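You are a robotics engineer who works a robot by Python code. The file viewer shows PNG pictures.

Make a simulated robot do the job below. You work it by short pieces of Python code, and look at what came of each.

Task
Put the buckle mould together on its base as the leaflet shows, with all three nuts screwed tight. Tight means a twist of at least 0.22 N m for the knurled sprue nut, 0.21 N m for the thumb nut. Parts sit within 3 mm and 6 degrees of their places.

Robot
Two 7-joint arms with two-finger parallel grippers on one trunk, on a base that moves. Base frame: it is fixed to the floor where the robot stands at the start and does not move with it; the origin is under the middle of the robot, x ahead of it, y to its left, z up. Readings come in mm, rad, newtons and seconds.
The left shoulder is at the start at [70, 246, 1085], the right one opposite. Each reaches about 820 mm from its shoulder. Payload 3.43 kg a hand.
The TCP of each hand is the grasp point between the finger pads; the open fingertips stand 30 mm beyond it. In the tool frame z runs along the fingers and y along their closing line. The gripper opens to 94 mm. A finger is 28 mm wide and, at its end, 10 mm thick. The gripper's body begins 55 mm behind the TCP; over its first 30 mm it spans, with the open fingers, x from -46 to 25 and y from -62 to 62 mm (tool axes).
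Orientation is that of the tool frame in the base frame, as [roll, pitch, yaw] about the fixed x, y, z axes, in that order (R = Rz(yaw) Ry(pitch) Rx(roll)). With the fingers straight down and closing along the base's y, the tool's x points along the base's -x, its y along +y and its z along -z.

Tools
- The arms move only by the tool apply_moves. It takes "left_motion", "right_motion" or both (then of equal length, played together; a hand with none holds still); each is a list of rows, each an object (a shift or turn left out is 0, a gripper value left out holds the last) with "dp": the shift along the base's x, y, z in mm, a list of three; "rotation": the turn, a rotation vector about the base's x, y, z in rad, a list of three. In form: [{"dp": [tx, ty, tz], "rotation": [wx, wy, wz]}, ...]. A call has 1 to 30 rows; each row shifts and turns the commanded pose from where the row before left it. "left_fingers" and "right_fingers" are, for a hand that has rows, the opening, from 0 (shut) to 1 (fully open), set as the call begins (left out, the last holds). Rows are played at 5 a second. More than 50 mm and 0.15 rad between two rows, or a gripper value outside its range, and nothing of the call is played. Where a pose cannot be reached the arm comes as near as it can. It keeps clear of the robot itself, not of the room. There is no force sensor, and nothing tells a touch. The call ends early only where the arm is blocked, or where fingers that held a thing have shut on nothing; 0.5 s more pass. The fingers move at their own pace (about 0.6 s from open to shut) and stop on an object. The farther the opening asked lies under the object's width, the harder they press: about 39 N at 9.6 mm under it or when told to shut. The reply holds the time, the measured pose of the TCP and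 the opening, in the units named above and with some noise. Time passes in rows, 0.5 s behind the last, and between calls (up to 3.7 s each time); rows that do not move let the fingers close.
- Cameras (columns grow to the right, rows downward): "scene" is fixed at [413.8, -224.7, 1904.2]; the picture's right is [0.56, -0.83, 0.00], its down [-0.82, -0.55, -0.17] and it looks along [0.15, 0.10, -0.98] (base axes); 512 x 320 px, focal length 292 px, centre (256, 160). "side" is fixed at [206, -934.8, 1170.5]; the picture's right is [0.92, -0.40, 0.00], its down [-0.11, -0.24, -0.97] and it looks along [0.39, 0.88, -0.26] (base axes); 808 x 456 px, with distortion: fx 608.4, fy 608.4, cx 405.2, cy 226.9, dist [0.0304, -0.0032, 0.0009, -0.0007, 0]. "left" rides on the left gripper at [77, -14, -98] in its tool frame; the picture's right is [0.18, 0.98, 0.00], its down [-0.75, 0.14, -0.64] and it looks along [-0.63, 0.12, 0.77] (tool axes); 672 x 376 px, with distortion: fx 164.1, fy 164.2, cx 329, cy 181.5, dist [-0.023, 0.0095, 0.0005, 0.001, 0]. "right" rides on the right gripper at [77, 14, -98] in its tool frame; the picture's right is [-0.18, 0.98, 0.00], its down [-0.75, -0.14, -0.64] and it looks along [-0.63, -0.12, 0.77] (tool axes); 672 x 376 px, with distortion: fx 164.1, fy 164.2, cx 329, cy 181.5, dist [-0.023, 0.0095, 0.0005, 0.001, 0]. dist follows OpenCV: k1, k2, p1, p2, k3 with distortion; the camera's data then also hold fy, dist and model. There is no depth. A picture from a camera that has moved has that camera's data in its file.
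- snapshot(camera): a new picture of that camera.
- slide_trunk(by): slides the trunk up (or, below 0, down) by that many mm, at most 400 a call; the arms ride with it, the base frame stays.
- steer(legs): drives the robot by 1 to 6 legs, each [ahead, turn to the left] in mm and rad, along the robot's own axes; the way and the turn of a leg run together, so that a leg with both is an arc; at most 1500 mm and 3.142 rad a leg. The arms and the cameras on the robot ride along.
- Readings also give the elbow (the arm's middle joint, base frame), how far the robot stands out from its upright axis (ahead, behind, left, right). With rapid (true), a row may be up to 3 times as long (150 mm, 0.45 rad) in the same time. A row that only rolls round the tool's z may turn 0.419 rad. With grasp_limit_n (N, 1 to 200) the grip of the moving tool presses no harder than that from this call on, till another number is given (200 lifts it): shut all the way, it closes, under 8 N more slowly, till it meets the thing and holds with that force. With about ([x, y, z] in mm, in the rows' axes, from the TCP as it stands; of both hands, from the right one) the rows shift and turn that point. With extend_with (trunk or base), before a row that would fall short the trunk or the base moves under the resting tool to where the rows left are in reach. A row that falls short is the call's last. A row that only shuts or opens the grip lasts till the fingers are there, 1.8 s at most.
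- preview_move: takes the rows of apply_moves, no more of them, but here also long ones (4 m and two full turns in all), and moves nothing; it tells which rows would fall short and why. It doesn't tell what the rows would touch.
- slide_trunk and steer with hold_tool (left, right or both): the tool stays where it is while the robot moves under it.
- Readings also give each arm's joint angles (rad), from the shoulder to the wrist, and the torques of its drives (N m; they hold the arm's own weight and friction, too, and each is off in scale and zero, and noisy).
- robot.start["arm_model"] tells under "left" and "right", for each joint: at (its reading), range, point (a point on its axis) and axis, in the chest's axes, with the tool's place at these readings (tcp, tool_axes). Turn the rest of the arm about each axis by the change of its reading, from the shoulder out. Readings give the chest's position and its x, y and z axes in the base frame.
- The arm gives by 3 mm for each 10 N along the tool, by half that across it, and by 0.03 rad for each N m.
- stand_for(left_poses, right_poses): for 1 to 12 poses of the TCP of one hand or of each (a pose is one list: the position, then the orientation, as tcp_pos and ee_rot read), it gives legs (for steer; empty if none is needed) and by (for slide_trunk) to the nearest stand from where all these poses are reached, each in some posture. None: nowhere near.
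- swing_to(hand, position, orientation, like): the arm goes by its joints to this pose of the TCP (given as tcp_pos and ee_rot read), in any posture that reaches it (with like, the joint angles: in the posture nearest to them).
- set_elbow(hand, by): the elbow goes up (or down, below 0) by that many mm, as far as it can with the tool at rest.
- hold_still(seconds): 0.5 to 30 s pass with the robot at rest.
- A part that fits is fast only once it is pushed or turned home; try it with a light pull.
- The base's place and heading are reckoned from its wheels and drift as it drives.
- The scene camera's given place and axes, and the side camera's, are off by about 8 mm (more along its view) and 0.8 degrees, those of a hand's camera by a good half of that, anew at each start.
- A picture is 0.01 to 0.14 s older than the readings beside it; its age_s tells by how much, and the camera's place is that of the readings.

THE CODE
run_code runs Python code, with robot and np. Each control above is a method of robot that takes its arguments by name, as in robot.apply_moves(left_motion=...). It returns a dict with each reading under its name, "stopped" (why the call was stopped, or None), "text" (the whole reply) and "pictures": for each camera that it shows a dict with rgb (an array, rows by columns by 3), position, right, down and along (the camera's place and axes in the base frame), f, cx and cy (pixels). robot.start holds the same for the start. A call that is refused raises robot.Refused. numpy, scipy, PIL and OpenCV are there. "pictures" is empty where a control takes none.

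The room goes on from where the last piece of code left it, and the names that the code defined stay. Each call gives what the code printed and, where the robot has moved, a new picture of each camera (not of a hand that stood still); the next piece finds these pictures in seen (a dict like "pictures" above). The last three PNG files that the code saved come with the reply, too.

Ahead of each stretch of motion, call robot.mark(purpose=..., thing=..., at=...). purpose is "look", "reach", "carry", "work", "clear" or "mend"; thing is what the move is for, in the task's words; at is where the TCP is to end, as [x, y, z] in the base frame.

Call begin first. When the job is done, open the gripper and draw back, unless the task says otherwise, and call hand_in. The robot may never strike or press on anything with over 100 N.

Request:
begin()

```text
The code runs in /workdir/runs/start0.
time_s: 0.0
left_tcp_pos: [554.5, 100.6, 1097.1]
left_ee_rot: [-3.141, 0.001, -3.141]
left_width: 94.2
left_joint angles: [2.613, -0.096, 0.323, 1.225, 0.417, -1.662, 0.843]
left_joint torques: [14.05, 4.49, 2.89, -8.66, 0.29, 0.07, -0.08]
left_elbow: [242.0, 208.9, 1320.5]
right_tcp_pos: [418.7, -400.4, 1103.3]
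right_ee_rot: [3.141, -0.001, 3.141]
right_width: 94.2
right_joint angles: [2.96, -0.161, -0.569, 1.808, 0.684, -1.513, -0.178]
right_joint torques: [7.07, -2.77, -2.22, -6.9, 0.05, -0.01, -0.03]
right_elbow: [148.7, -214.6, 1360.9]
trunk travel left (down, up): [-665.0, 175.0]
robot x, y, heading: [-1.2, -2.5, -0.002]
stands out: [615.0, 272.0, 309.0, 462.0]
chest position: [-1.0, -0.6, 1085.3]
chest axes: [[1.0, 0.0, -0.0001], [0.0, 1.0, 0.0001], [0.0001, -0.0001, 1.0]]
at 0 s; pictures: scene, right, left, side
```

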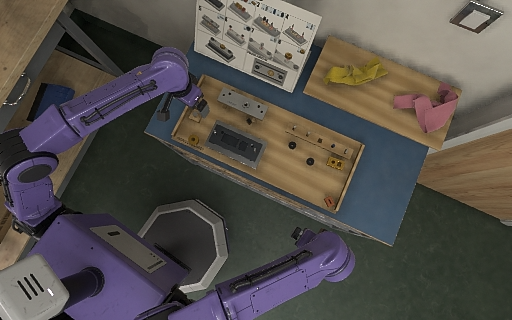

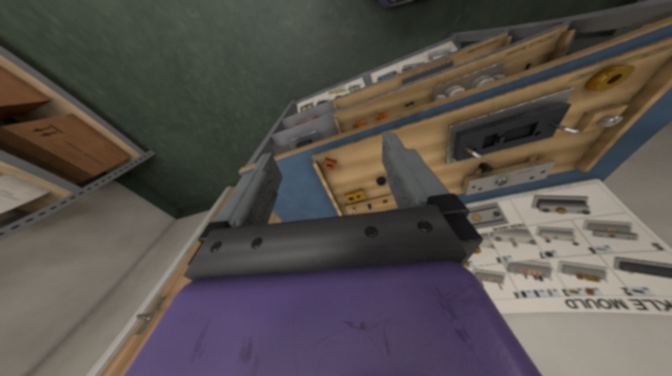

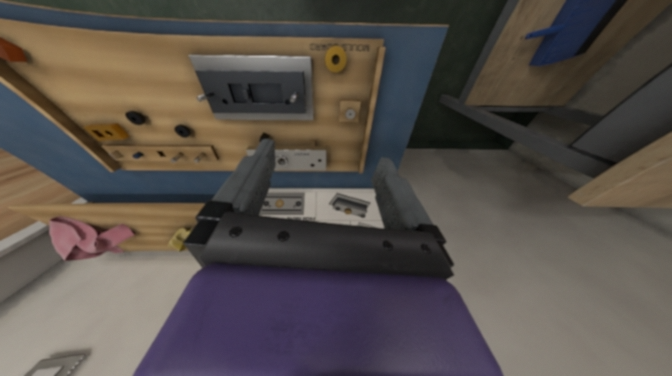

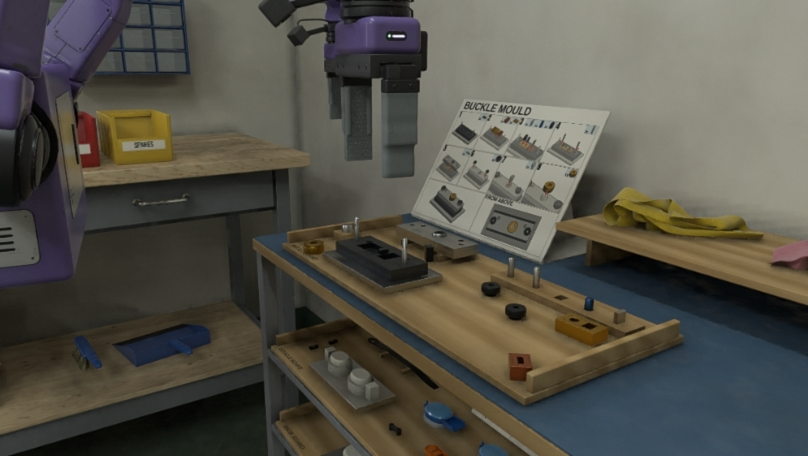

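```python
from PIL import Image
import cv2
print(robot.start.keys())
print(robot.start['text'])
P=robot.start['pictures']
for k,v in P.items():
    print(k,{a:(b if a!='rgb' else b.shape) for a,b in v.items()})
def crop(p,box,s,name):
    im=Image.fromarray(p['rgb'] if isinstance(p,dict) else p).crop(box)
    im=im.resize((int(im.width*s),int(im.height*s)),Image.BICUBIC); im.save(name)
crop(P['side'],(400,85,630,275),5,'a.png')
crop(P['scene'],(160,0,380,220),5,'b.png')
crop(P['side'],(270,200,700,410),3,'c.png')
print(robot.start['arm_model'])
```

```text
dict_keys(['stopped', 'text', 'time_s', 'left_tcp_pos', 'left_ee_rot', 'left_width', 'left_joint angles', 'left_joint torques', 'left_elbow', 'right_tcp_pos', 'right_ee_rot', 'right_width', 'right_joint angles', 'right_joint torques', 'right_elbow', 'trunk travel left (down, up)', 'robot x, y, heading', 'stands out', 'chest position', 'chest axes', 'pictures', 'arm_model'])
time_s: 0.0
left_tcp_pos: [554.5, 100.6, 1097.1]
left_ee_rot: [-3.141, 0.001, -3.141]
left_width: 94.2
left_joint angles: [2.613, -0.096, 0.323, 1.225, 0.417, -1.662, 0.843]
left_joint torques: [14.05, 4.49, 2.89, -8.66, 0.29, 0.07, -0.08]
left_elbow: [242.0, 208.9, 1320.5]
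right_tcp_pos: [418.7, -400.4, 1103.3]
right_ee_rot: [3.141, -0.001, 3.141]
right_width: 94.2
right_joint angles: [2.96, -0.161, -0.569, 1.808, 0.684, -1.513, -0.178]
right_joint torques: [7.07, -2.77, -2.22, -6.9, 0.05, -0.01, -0.03]
right_elbow: [148.7, -214.6, 1360.9]
trunk travel left (down, up): [-665.0, 175.0]
robot x, y, heading: [-1.2, -2.5, -0.002]
stands out: [615.0, 272.0, 309.0, 462.0]
chest position: [-1.0, -0.6, 1085.3]
chest axes: [[1.0, 0.0, -0.0001], [0.0, 1.0, 0.0001], [0.0001, -0.0001, 1.0]]
scene {'position': array([ 413.8, -224.7, 1904.2]), 'right': array([ 0.5558, -0.8313,  0.    ]), 'down': array([-0.8185, -0.5473, -0.1748]), 'along': array([ 0.1453,  0.0971, -0.9846]), 'f': 292.5, 'cx': 256.0, 'cy': 160.0, 'age_s': 0.029, 'rgb': (320, 512, 3)}
right {'position': array([ 342.1, -386. , 1201. ]), 'right': array([1.844e-01, 9.828e-01, 4.000e-04]), 'down': array([ 0.7537, -0.1417,  0.6419]), 'along': array([ 0.6309, -0.1181, -0.7668]), 'f': 164.1, 'cx': 329.0, 'cy': 181.5, 'fy': 164.2, 'dist': array([-0.023 ,  0.0095,  0.0005,  0.001 ,  0.    ]), 'model': 'radial', 'age_s': 0.035, 'rgb': (376, 672, 3)}
left {'position': array([ 477.7,   84.4, 1195.8]), 'right': array([-0.1836,  0.983 ,  0.0019]), 'down': array([0.7533, 0.1394, 0.6427]), 'along': array([ 0.6315,  0.1194, -0.7661]), 'f': 164.1, 'cx': 329.0, 'cy': 181.5, 'fy': 164.2, 'dist': array([-0.023 ,  0.0095,  0.0005,  0.001 ,  0.    ]), 'model': 'radial', 'age_s': 0.036, 'rgb': (376, 672, 3)}
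side {'position': array([ 206. , -934.8, 1170.5]), 'right': array([ 0.9154, -0.4025,  0.    ]), 'down': array([-0.1054, -0.2396, -0.9651]), 'along': array([ 0.3884,  0.8835, -0.2618]), 'f': 608.4, 'cx': 405.2, 'cy': 226.9, 'fy': 608.4, 'dist': array([ 0.0304, -0.0032,  0.0009, -0.0007,  0.    ]), 'model': 'radial', 'age_s': 0.033, 'rgb': (456, 808, 3)}
{'left': {'at': [2.61346, -0.09582, 0.32358, 1.22435, 0.41783, -1.66138, 0.84334], 'range': [[-1.15192, 2.96706], [-0.40143, 2.56563], [-2.56563, 2.56563], [0.03491, 2.51327], [-2.86234, 2.86234], [-2.86234, 2.86234], [-3.00197, 3.00197]], 'point': [[69.9, 177.2, 0.1], [69.9, 246.4, 0.1], [113.4, 238.1, 74.7], [238.9, 209.3, 234.1], [343.9, 174.5, 243.6], [554.6, 99.4, 202.2], [554.6, 99.4, 147.2]], 'axis': [[0.0, -1.0, 0.0001], [-0.8638, 0.0, 0.5038], [-0.5015, 0.0957, -0.8598], [0.3203, 0.9438, -0.0818], [-0.9262, 0.3302, 0.1821], [-0.6469, -0.5757, 0.5001], [-0.0002, 0.0002, 1.0]], 'slides': [False, False, False, False, False, False, False], 'tcp': [554.6, 99.3, 12.2], 'tool_axes': [[-1.0, 0.0, -0.0002], [0.0, 1.0, -0.0002], [0.0002, -0.0002, -1.0]]}, 'right': {'at': [2.96008, -0.16127, -0.5681, 1.80868, 0.68434, -1.5125, -0.1775], 'range': [[-1.15192, 2.96706], [-0.40143, 2.56563], [-2.56563, 2.56563], [0.03491, 2.51327], [-2.86234, 2.86234], [-2.86234, 2.86234], [-3.00197, 3.00197]], 'point': [[69.9, -177.0, 0.1], [69.9, -246.2, 0.1], [85.3, -232.2, 84.4], [146.5, -215.4, 279.2], [240.9, -273.8, 275.3], [418.0, -399.8, 208.4], [418.0, -399.8, 153.4]], 'axis': [[0.0, -1.0, 0.0001], [0.9836, 0.0, -0.1804], [0.1781, 0.1607, 0.9708], [0.5048, 0.8319, -0.2303], [0.7789, -0.554, -0.2938], [-0.1528, -0.8523, -0.5002], [0.0001, 0.0, -1.0]], 'slides': [False, False, False, False, False, False, False], 'tcp': [418.1, -399.8, 18.4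], 'tool_axes': [[-1.0, 0.0, -0.0001], [0.0, 1.0, 0.0], [0.0001, 0.0, -1.0]]}}
at 0 s; pictures: a.png, b.png, c.png
```

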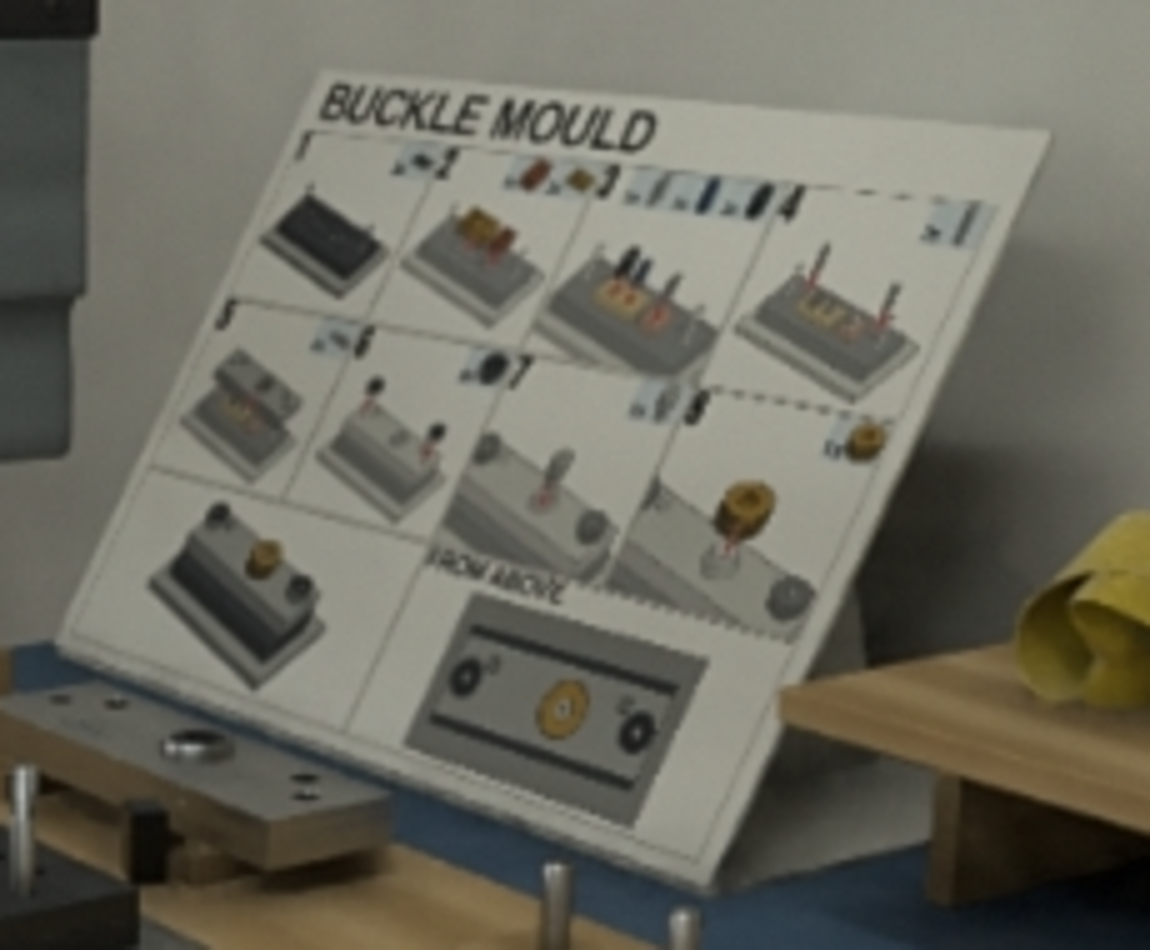

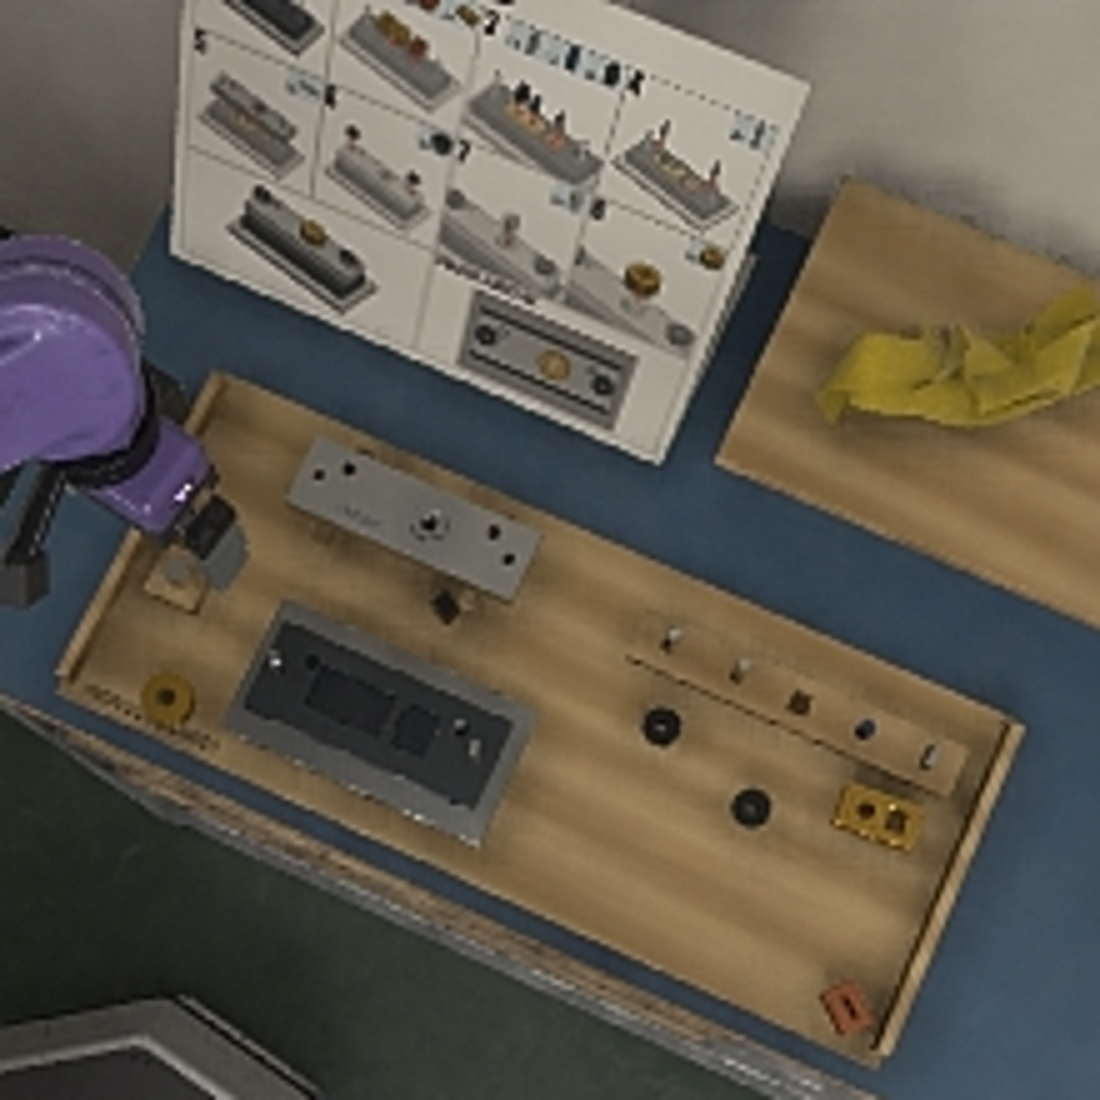

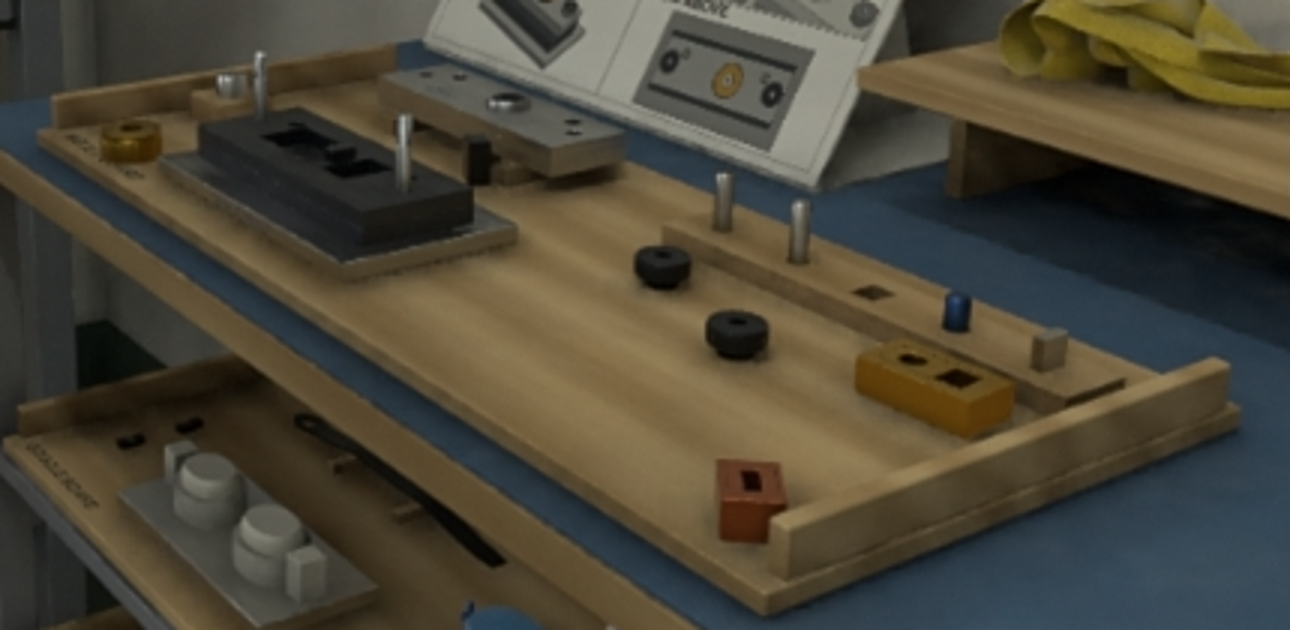

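```python
import time
from scipy.spatial.transform import Rotation as Rot
def snap(cam,n=8):
    acc=None; ps=[]
    for i in range(n):
        r=robot.snapshot(camera=cam); p=r['pictures'][cam]; ps.append(p)
        acc=p['rgb'].astype(np.float32) if acc is None else acc+p['rgb']
    q=dict(p); q['f32']=acc/n; q['rgb']=np.clip(acc/n+.5,0,255).astype(np.uint8)
    for k in ['position','right','down','along']:
        q[k]=np.mean([x[k] for x in ps],0)
    q['read']={k:v for k,v in r.items() if k not in('pictures',)}
    return q
t=time.time()
S0=snap('scene',24); D0=snap('side',24); L0=snap('left',16); R0=snap('right',16)
print(time.time()-t, S0['read'])
def crop(p,box,s,name,gain=1.0,gamma=1.0,grid=0):
    a=p['f32'] if (isinstance(p,dict) and 'f32' in p) else (p['rgb'] if isinstance(p,dict) else p).astype(np.float32)
    x0,y0,x1,y1=[int(b) for b in box]
    x0=max(x0,0);y0=max(y0,0)
    a=a[y0:y1,x0:x1]
    a=cv2.resize(a,None,fx=s,fy=s,interpolation=cv2.INTER_CUBIC)
    a=255*np.clip(a*gain/255,0,1)**gamma
    a=np.ascontiguousarray(a.astype(np.uint8))
    if grid:
        for x in range((x0//grid+1)*grid,x1,grid):
            X=int((x-x0+.5)*s); cv2.line(a,(X,0),(X,8),(0,255,0),1); cv2.putText(a,str(x),(X-12,20),0,0.4,(0,255,0),1)
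            for y in range((y0//grid+1)*grid,y1,grid):
                Y=int((y-y0+.5)*s); cv2.circle(a,(X,Y),1,(0,255,0),-1)
        for y in range((y0//grid+1)*grid,y1,grid):
            Y=int((y-y0+.5)*s); cv2.putText(a,str(y),(2,Y+4),0,0.4,(0,255,0),1)
    if name: Image.fromarray(a).save(name)
    return a
# rectify leaflet
def rect(p,pts,W,H,name):
    M=cv2.getPerspectiveTransform(np.float32(pts),np.float32([[0,0],[W,0],[W,H],[0,H]]))
    a=cv2.warpPerspective(p['f32'],M,(W,H),flags=cv2.INTER_LANCZOS4)
    Image.fromarray(np.clip(a*1.5,0,255).astype(np.uint8)).save(name)
rect(D0,[[463.5,98.5],[610,110.5],[542,263],[410.5,214.5]],1400,1100,'a.png')
crop(S0,(190,0,325,95),10,'b.png',1.4)
crop(R0,(460,170,672,320),6,'c.png',1.4)
```

```text
37.39453434944153 {'stopped': None, 'text': 'taken', 'taken': ''}
at 0 s; pictures: a.png, b.png, c.png
```

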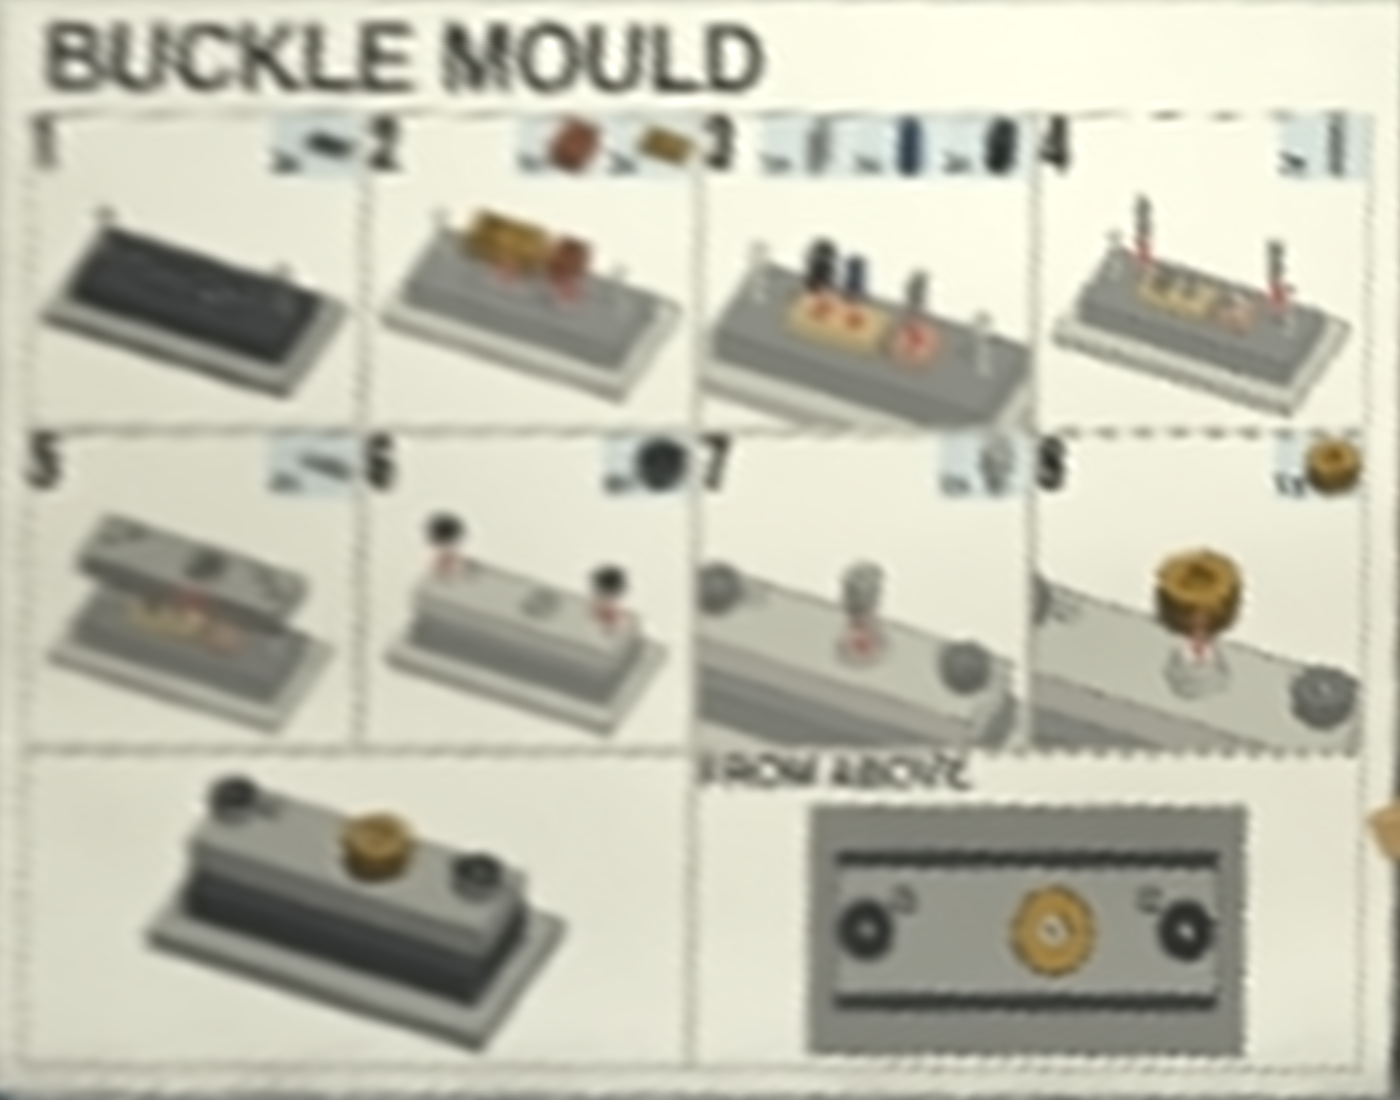

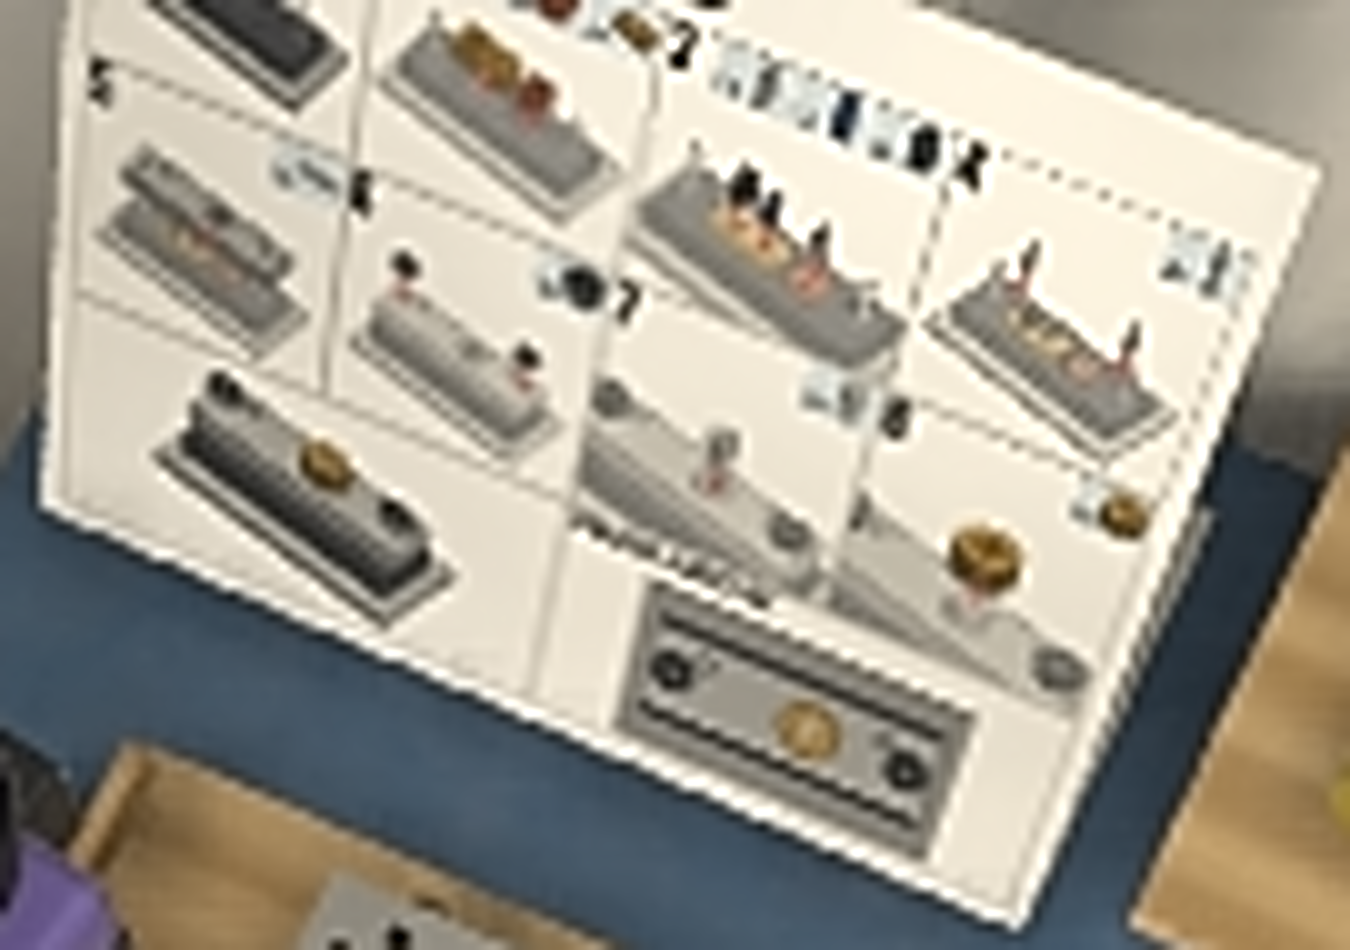

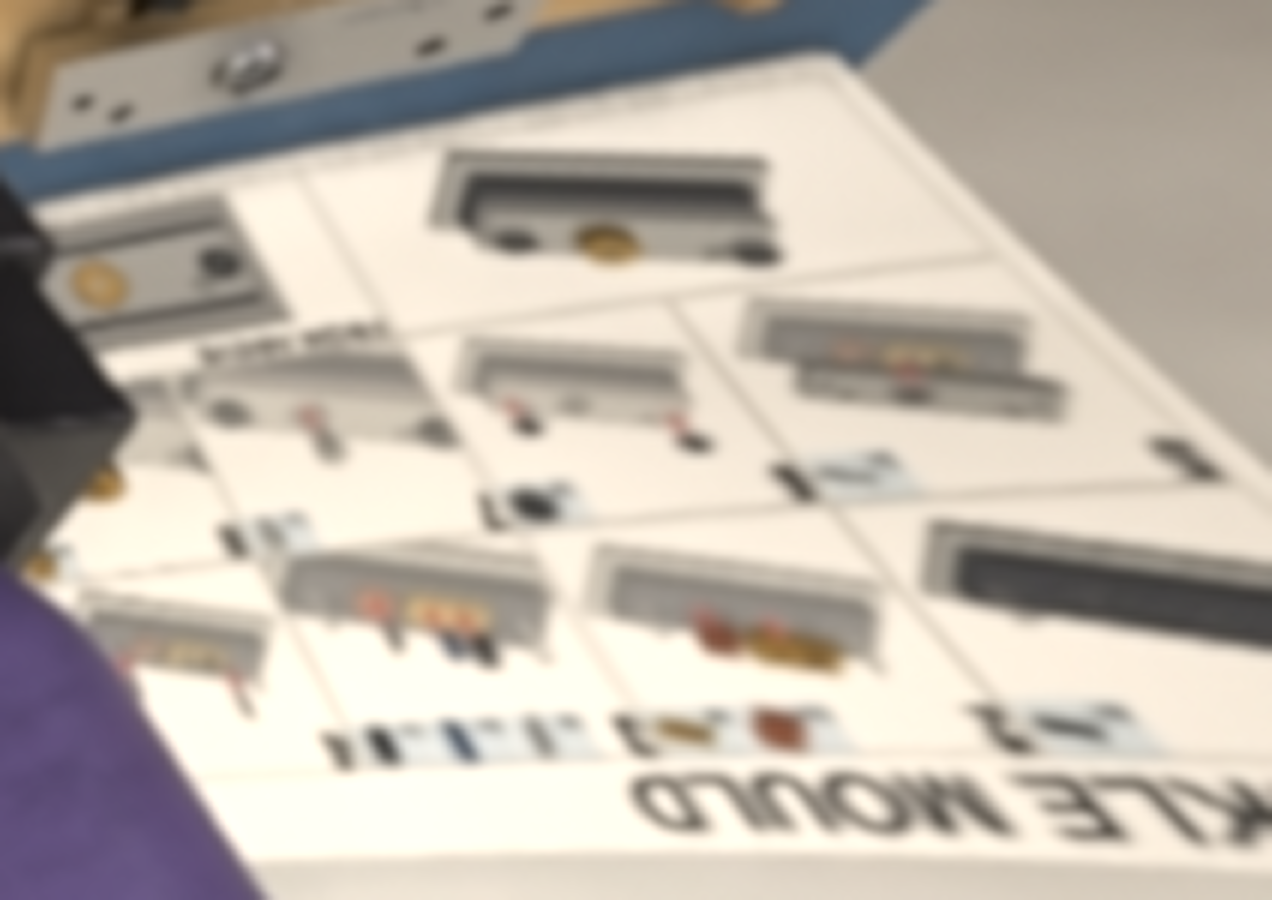

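```python
crop(D0,(275,205,495,305),6.5,'a.png',1.8,0.8,grid=10)
crop(D0,(470,245,690,410),6,'b.png',1.6,0.8,grid=10)
crop(L0,(170,25,400,185),6,'c.png',1.4,0.8,grid=10)
```

```text
at 0 s; pictures: a.png, b.png, c.png
```

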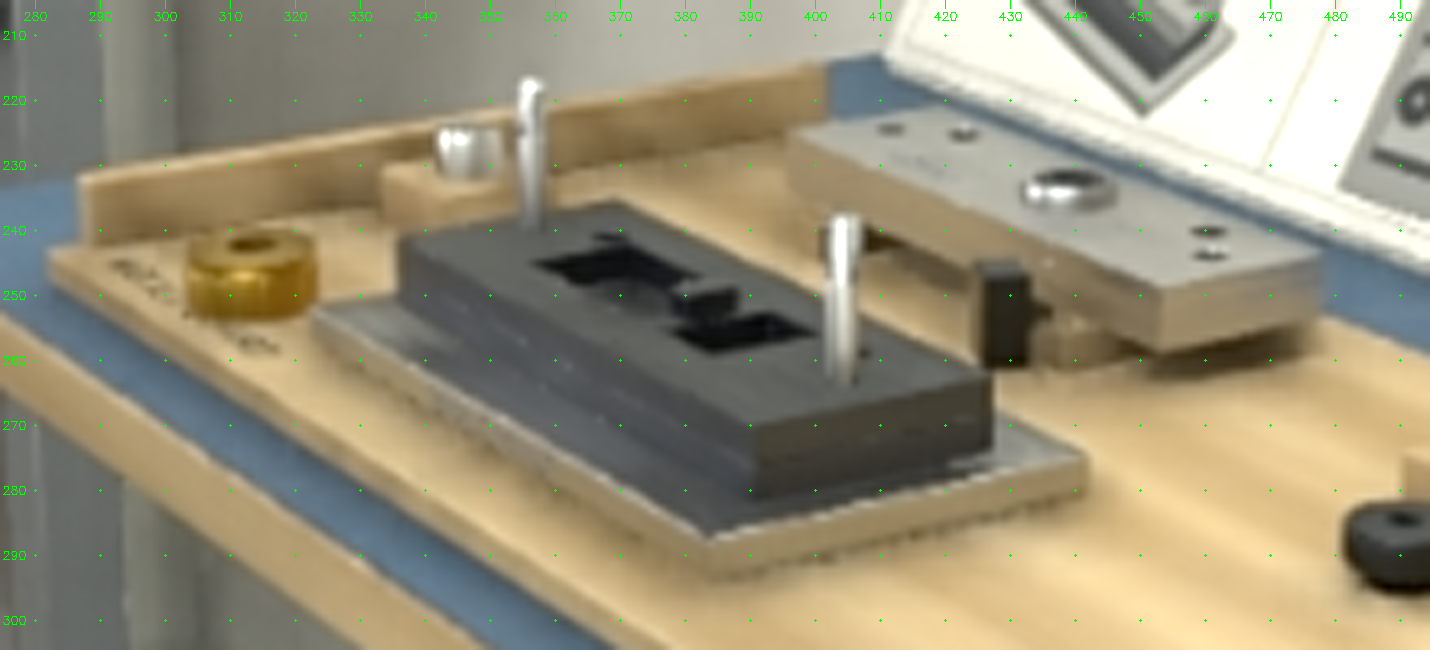

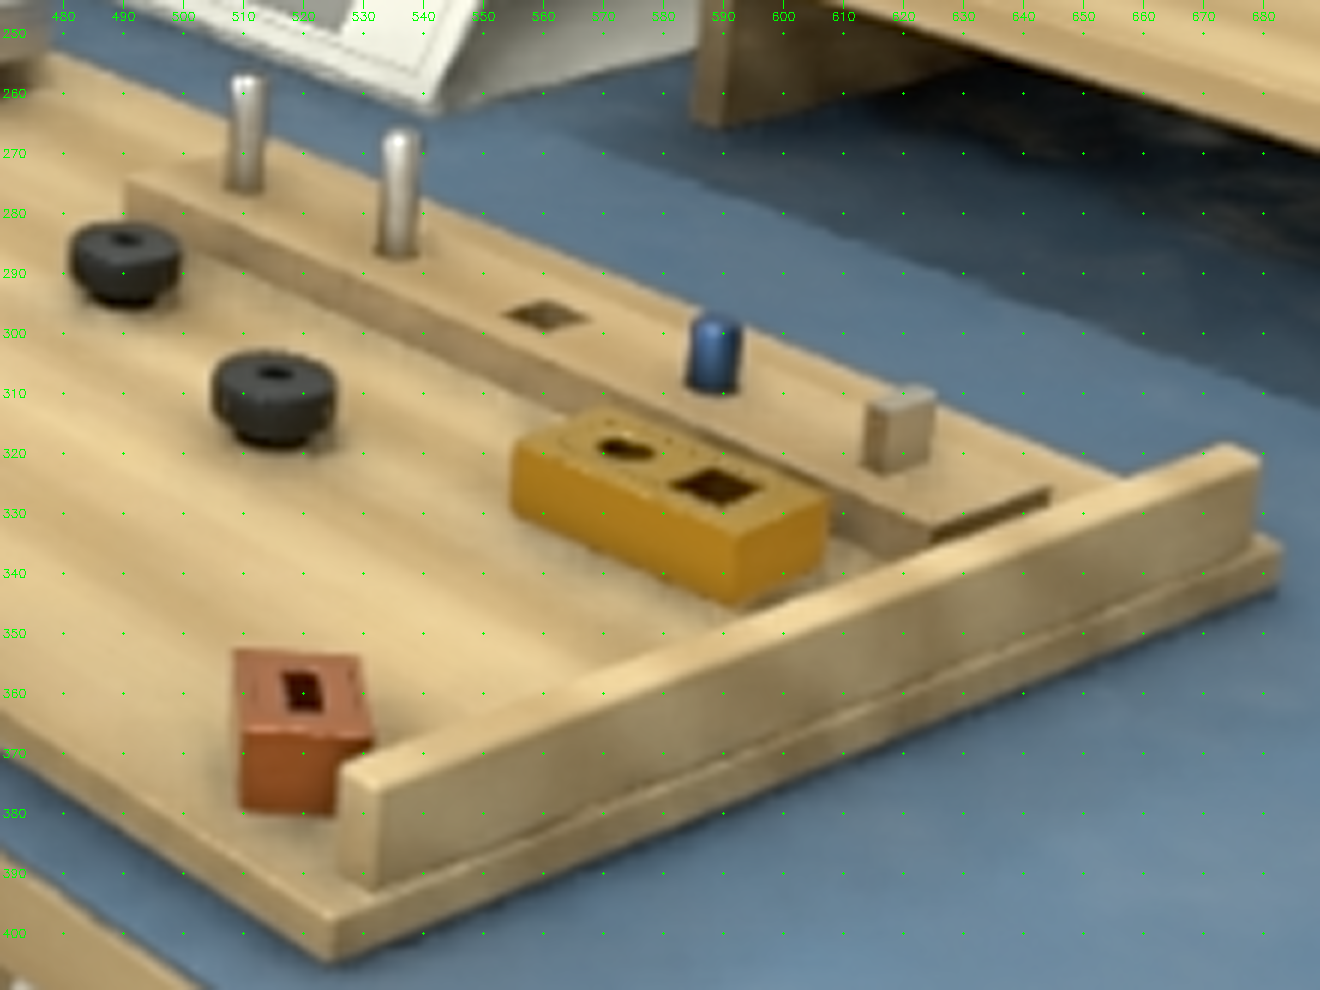

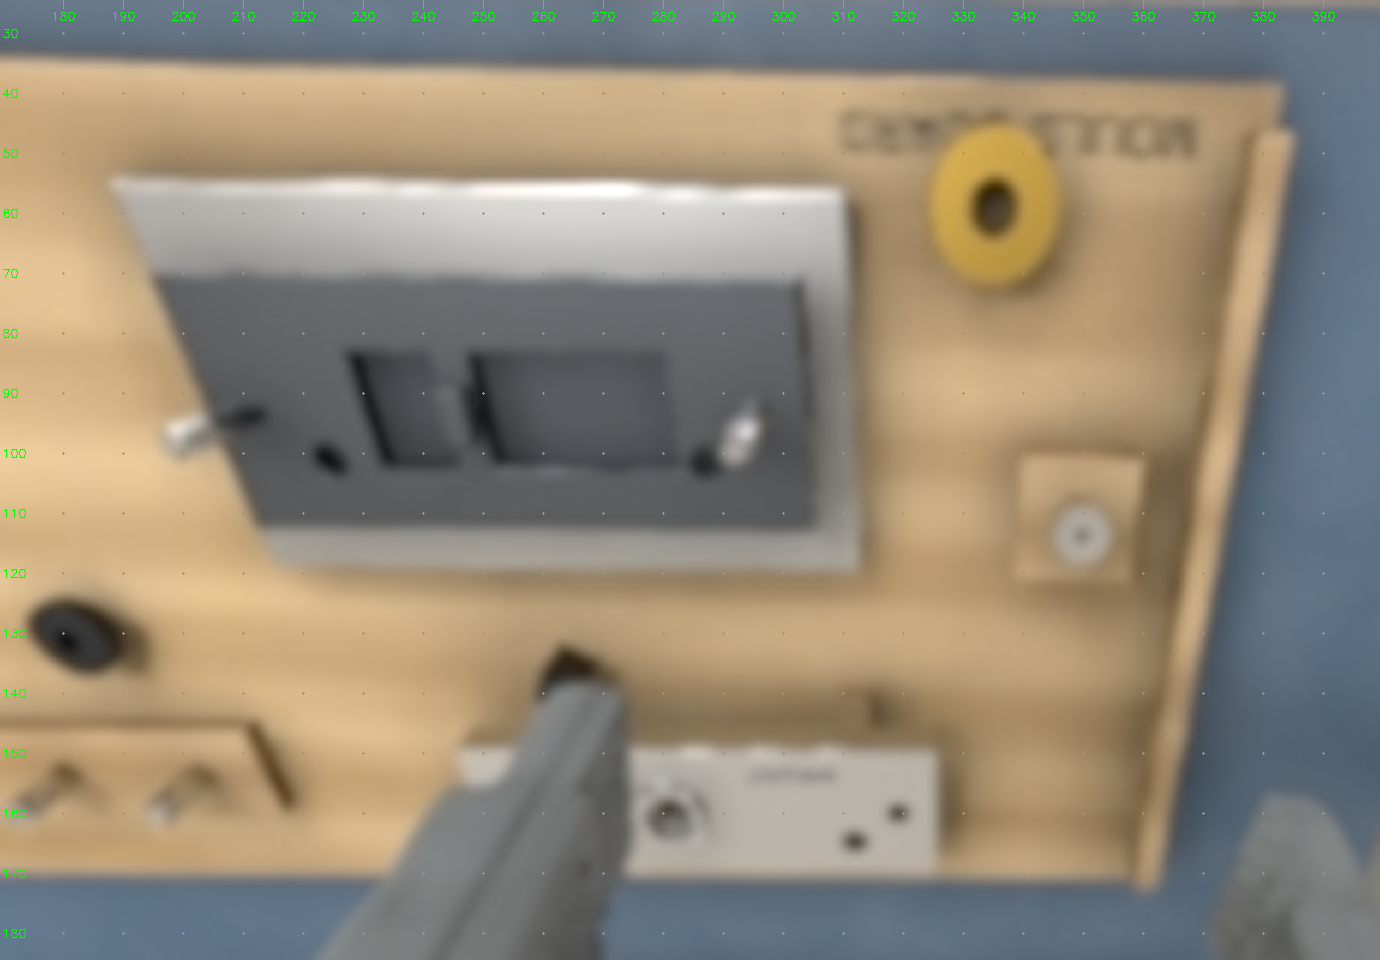

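```python
crop(S0,(165,70,280,178),11,'a.png',1.6,0.8,grid=10)
crop(S0,(275,115,372,218),11,'b.png',1.5,0.8,grid=10)
crop(R0,(300,50,672,225),4,'c.png',1.4,0.8,grid=10)
```

```text
at 0 s; pictures: a.png, b.png, c.png
```

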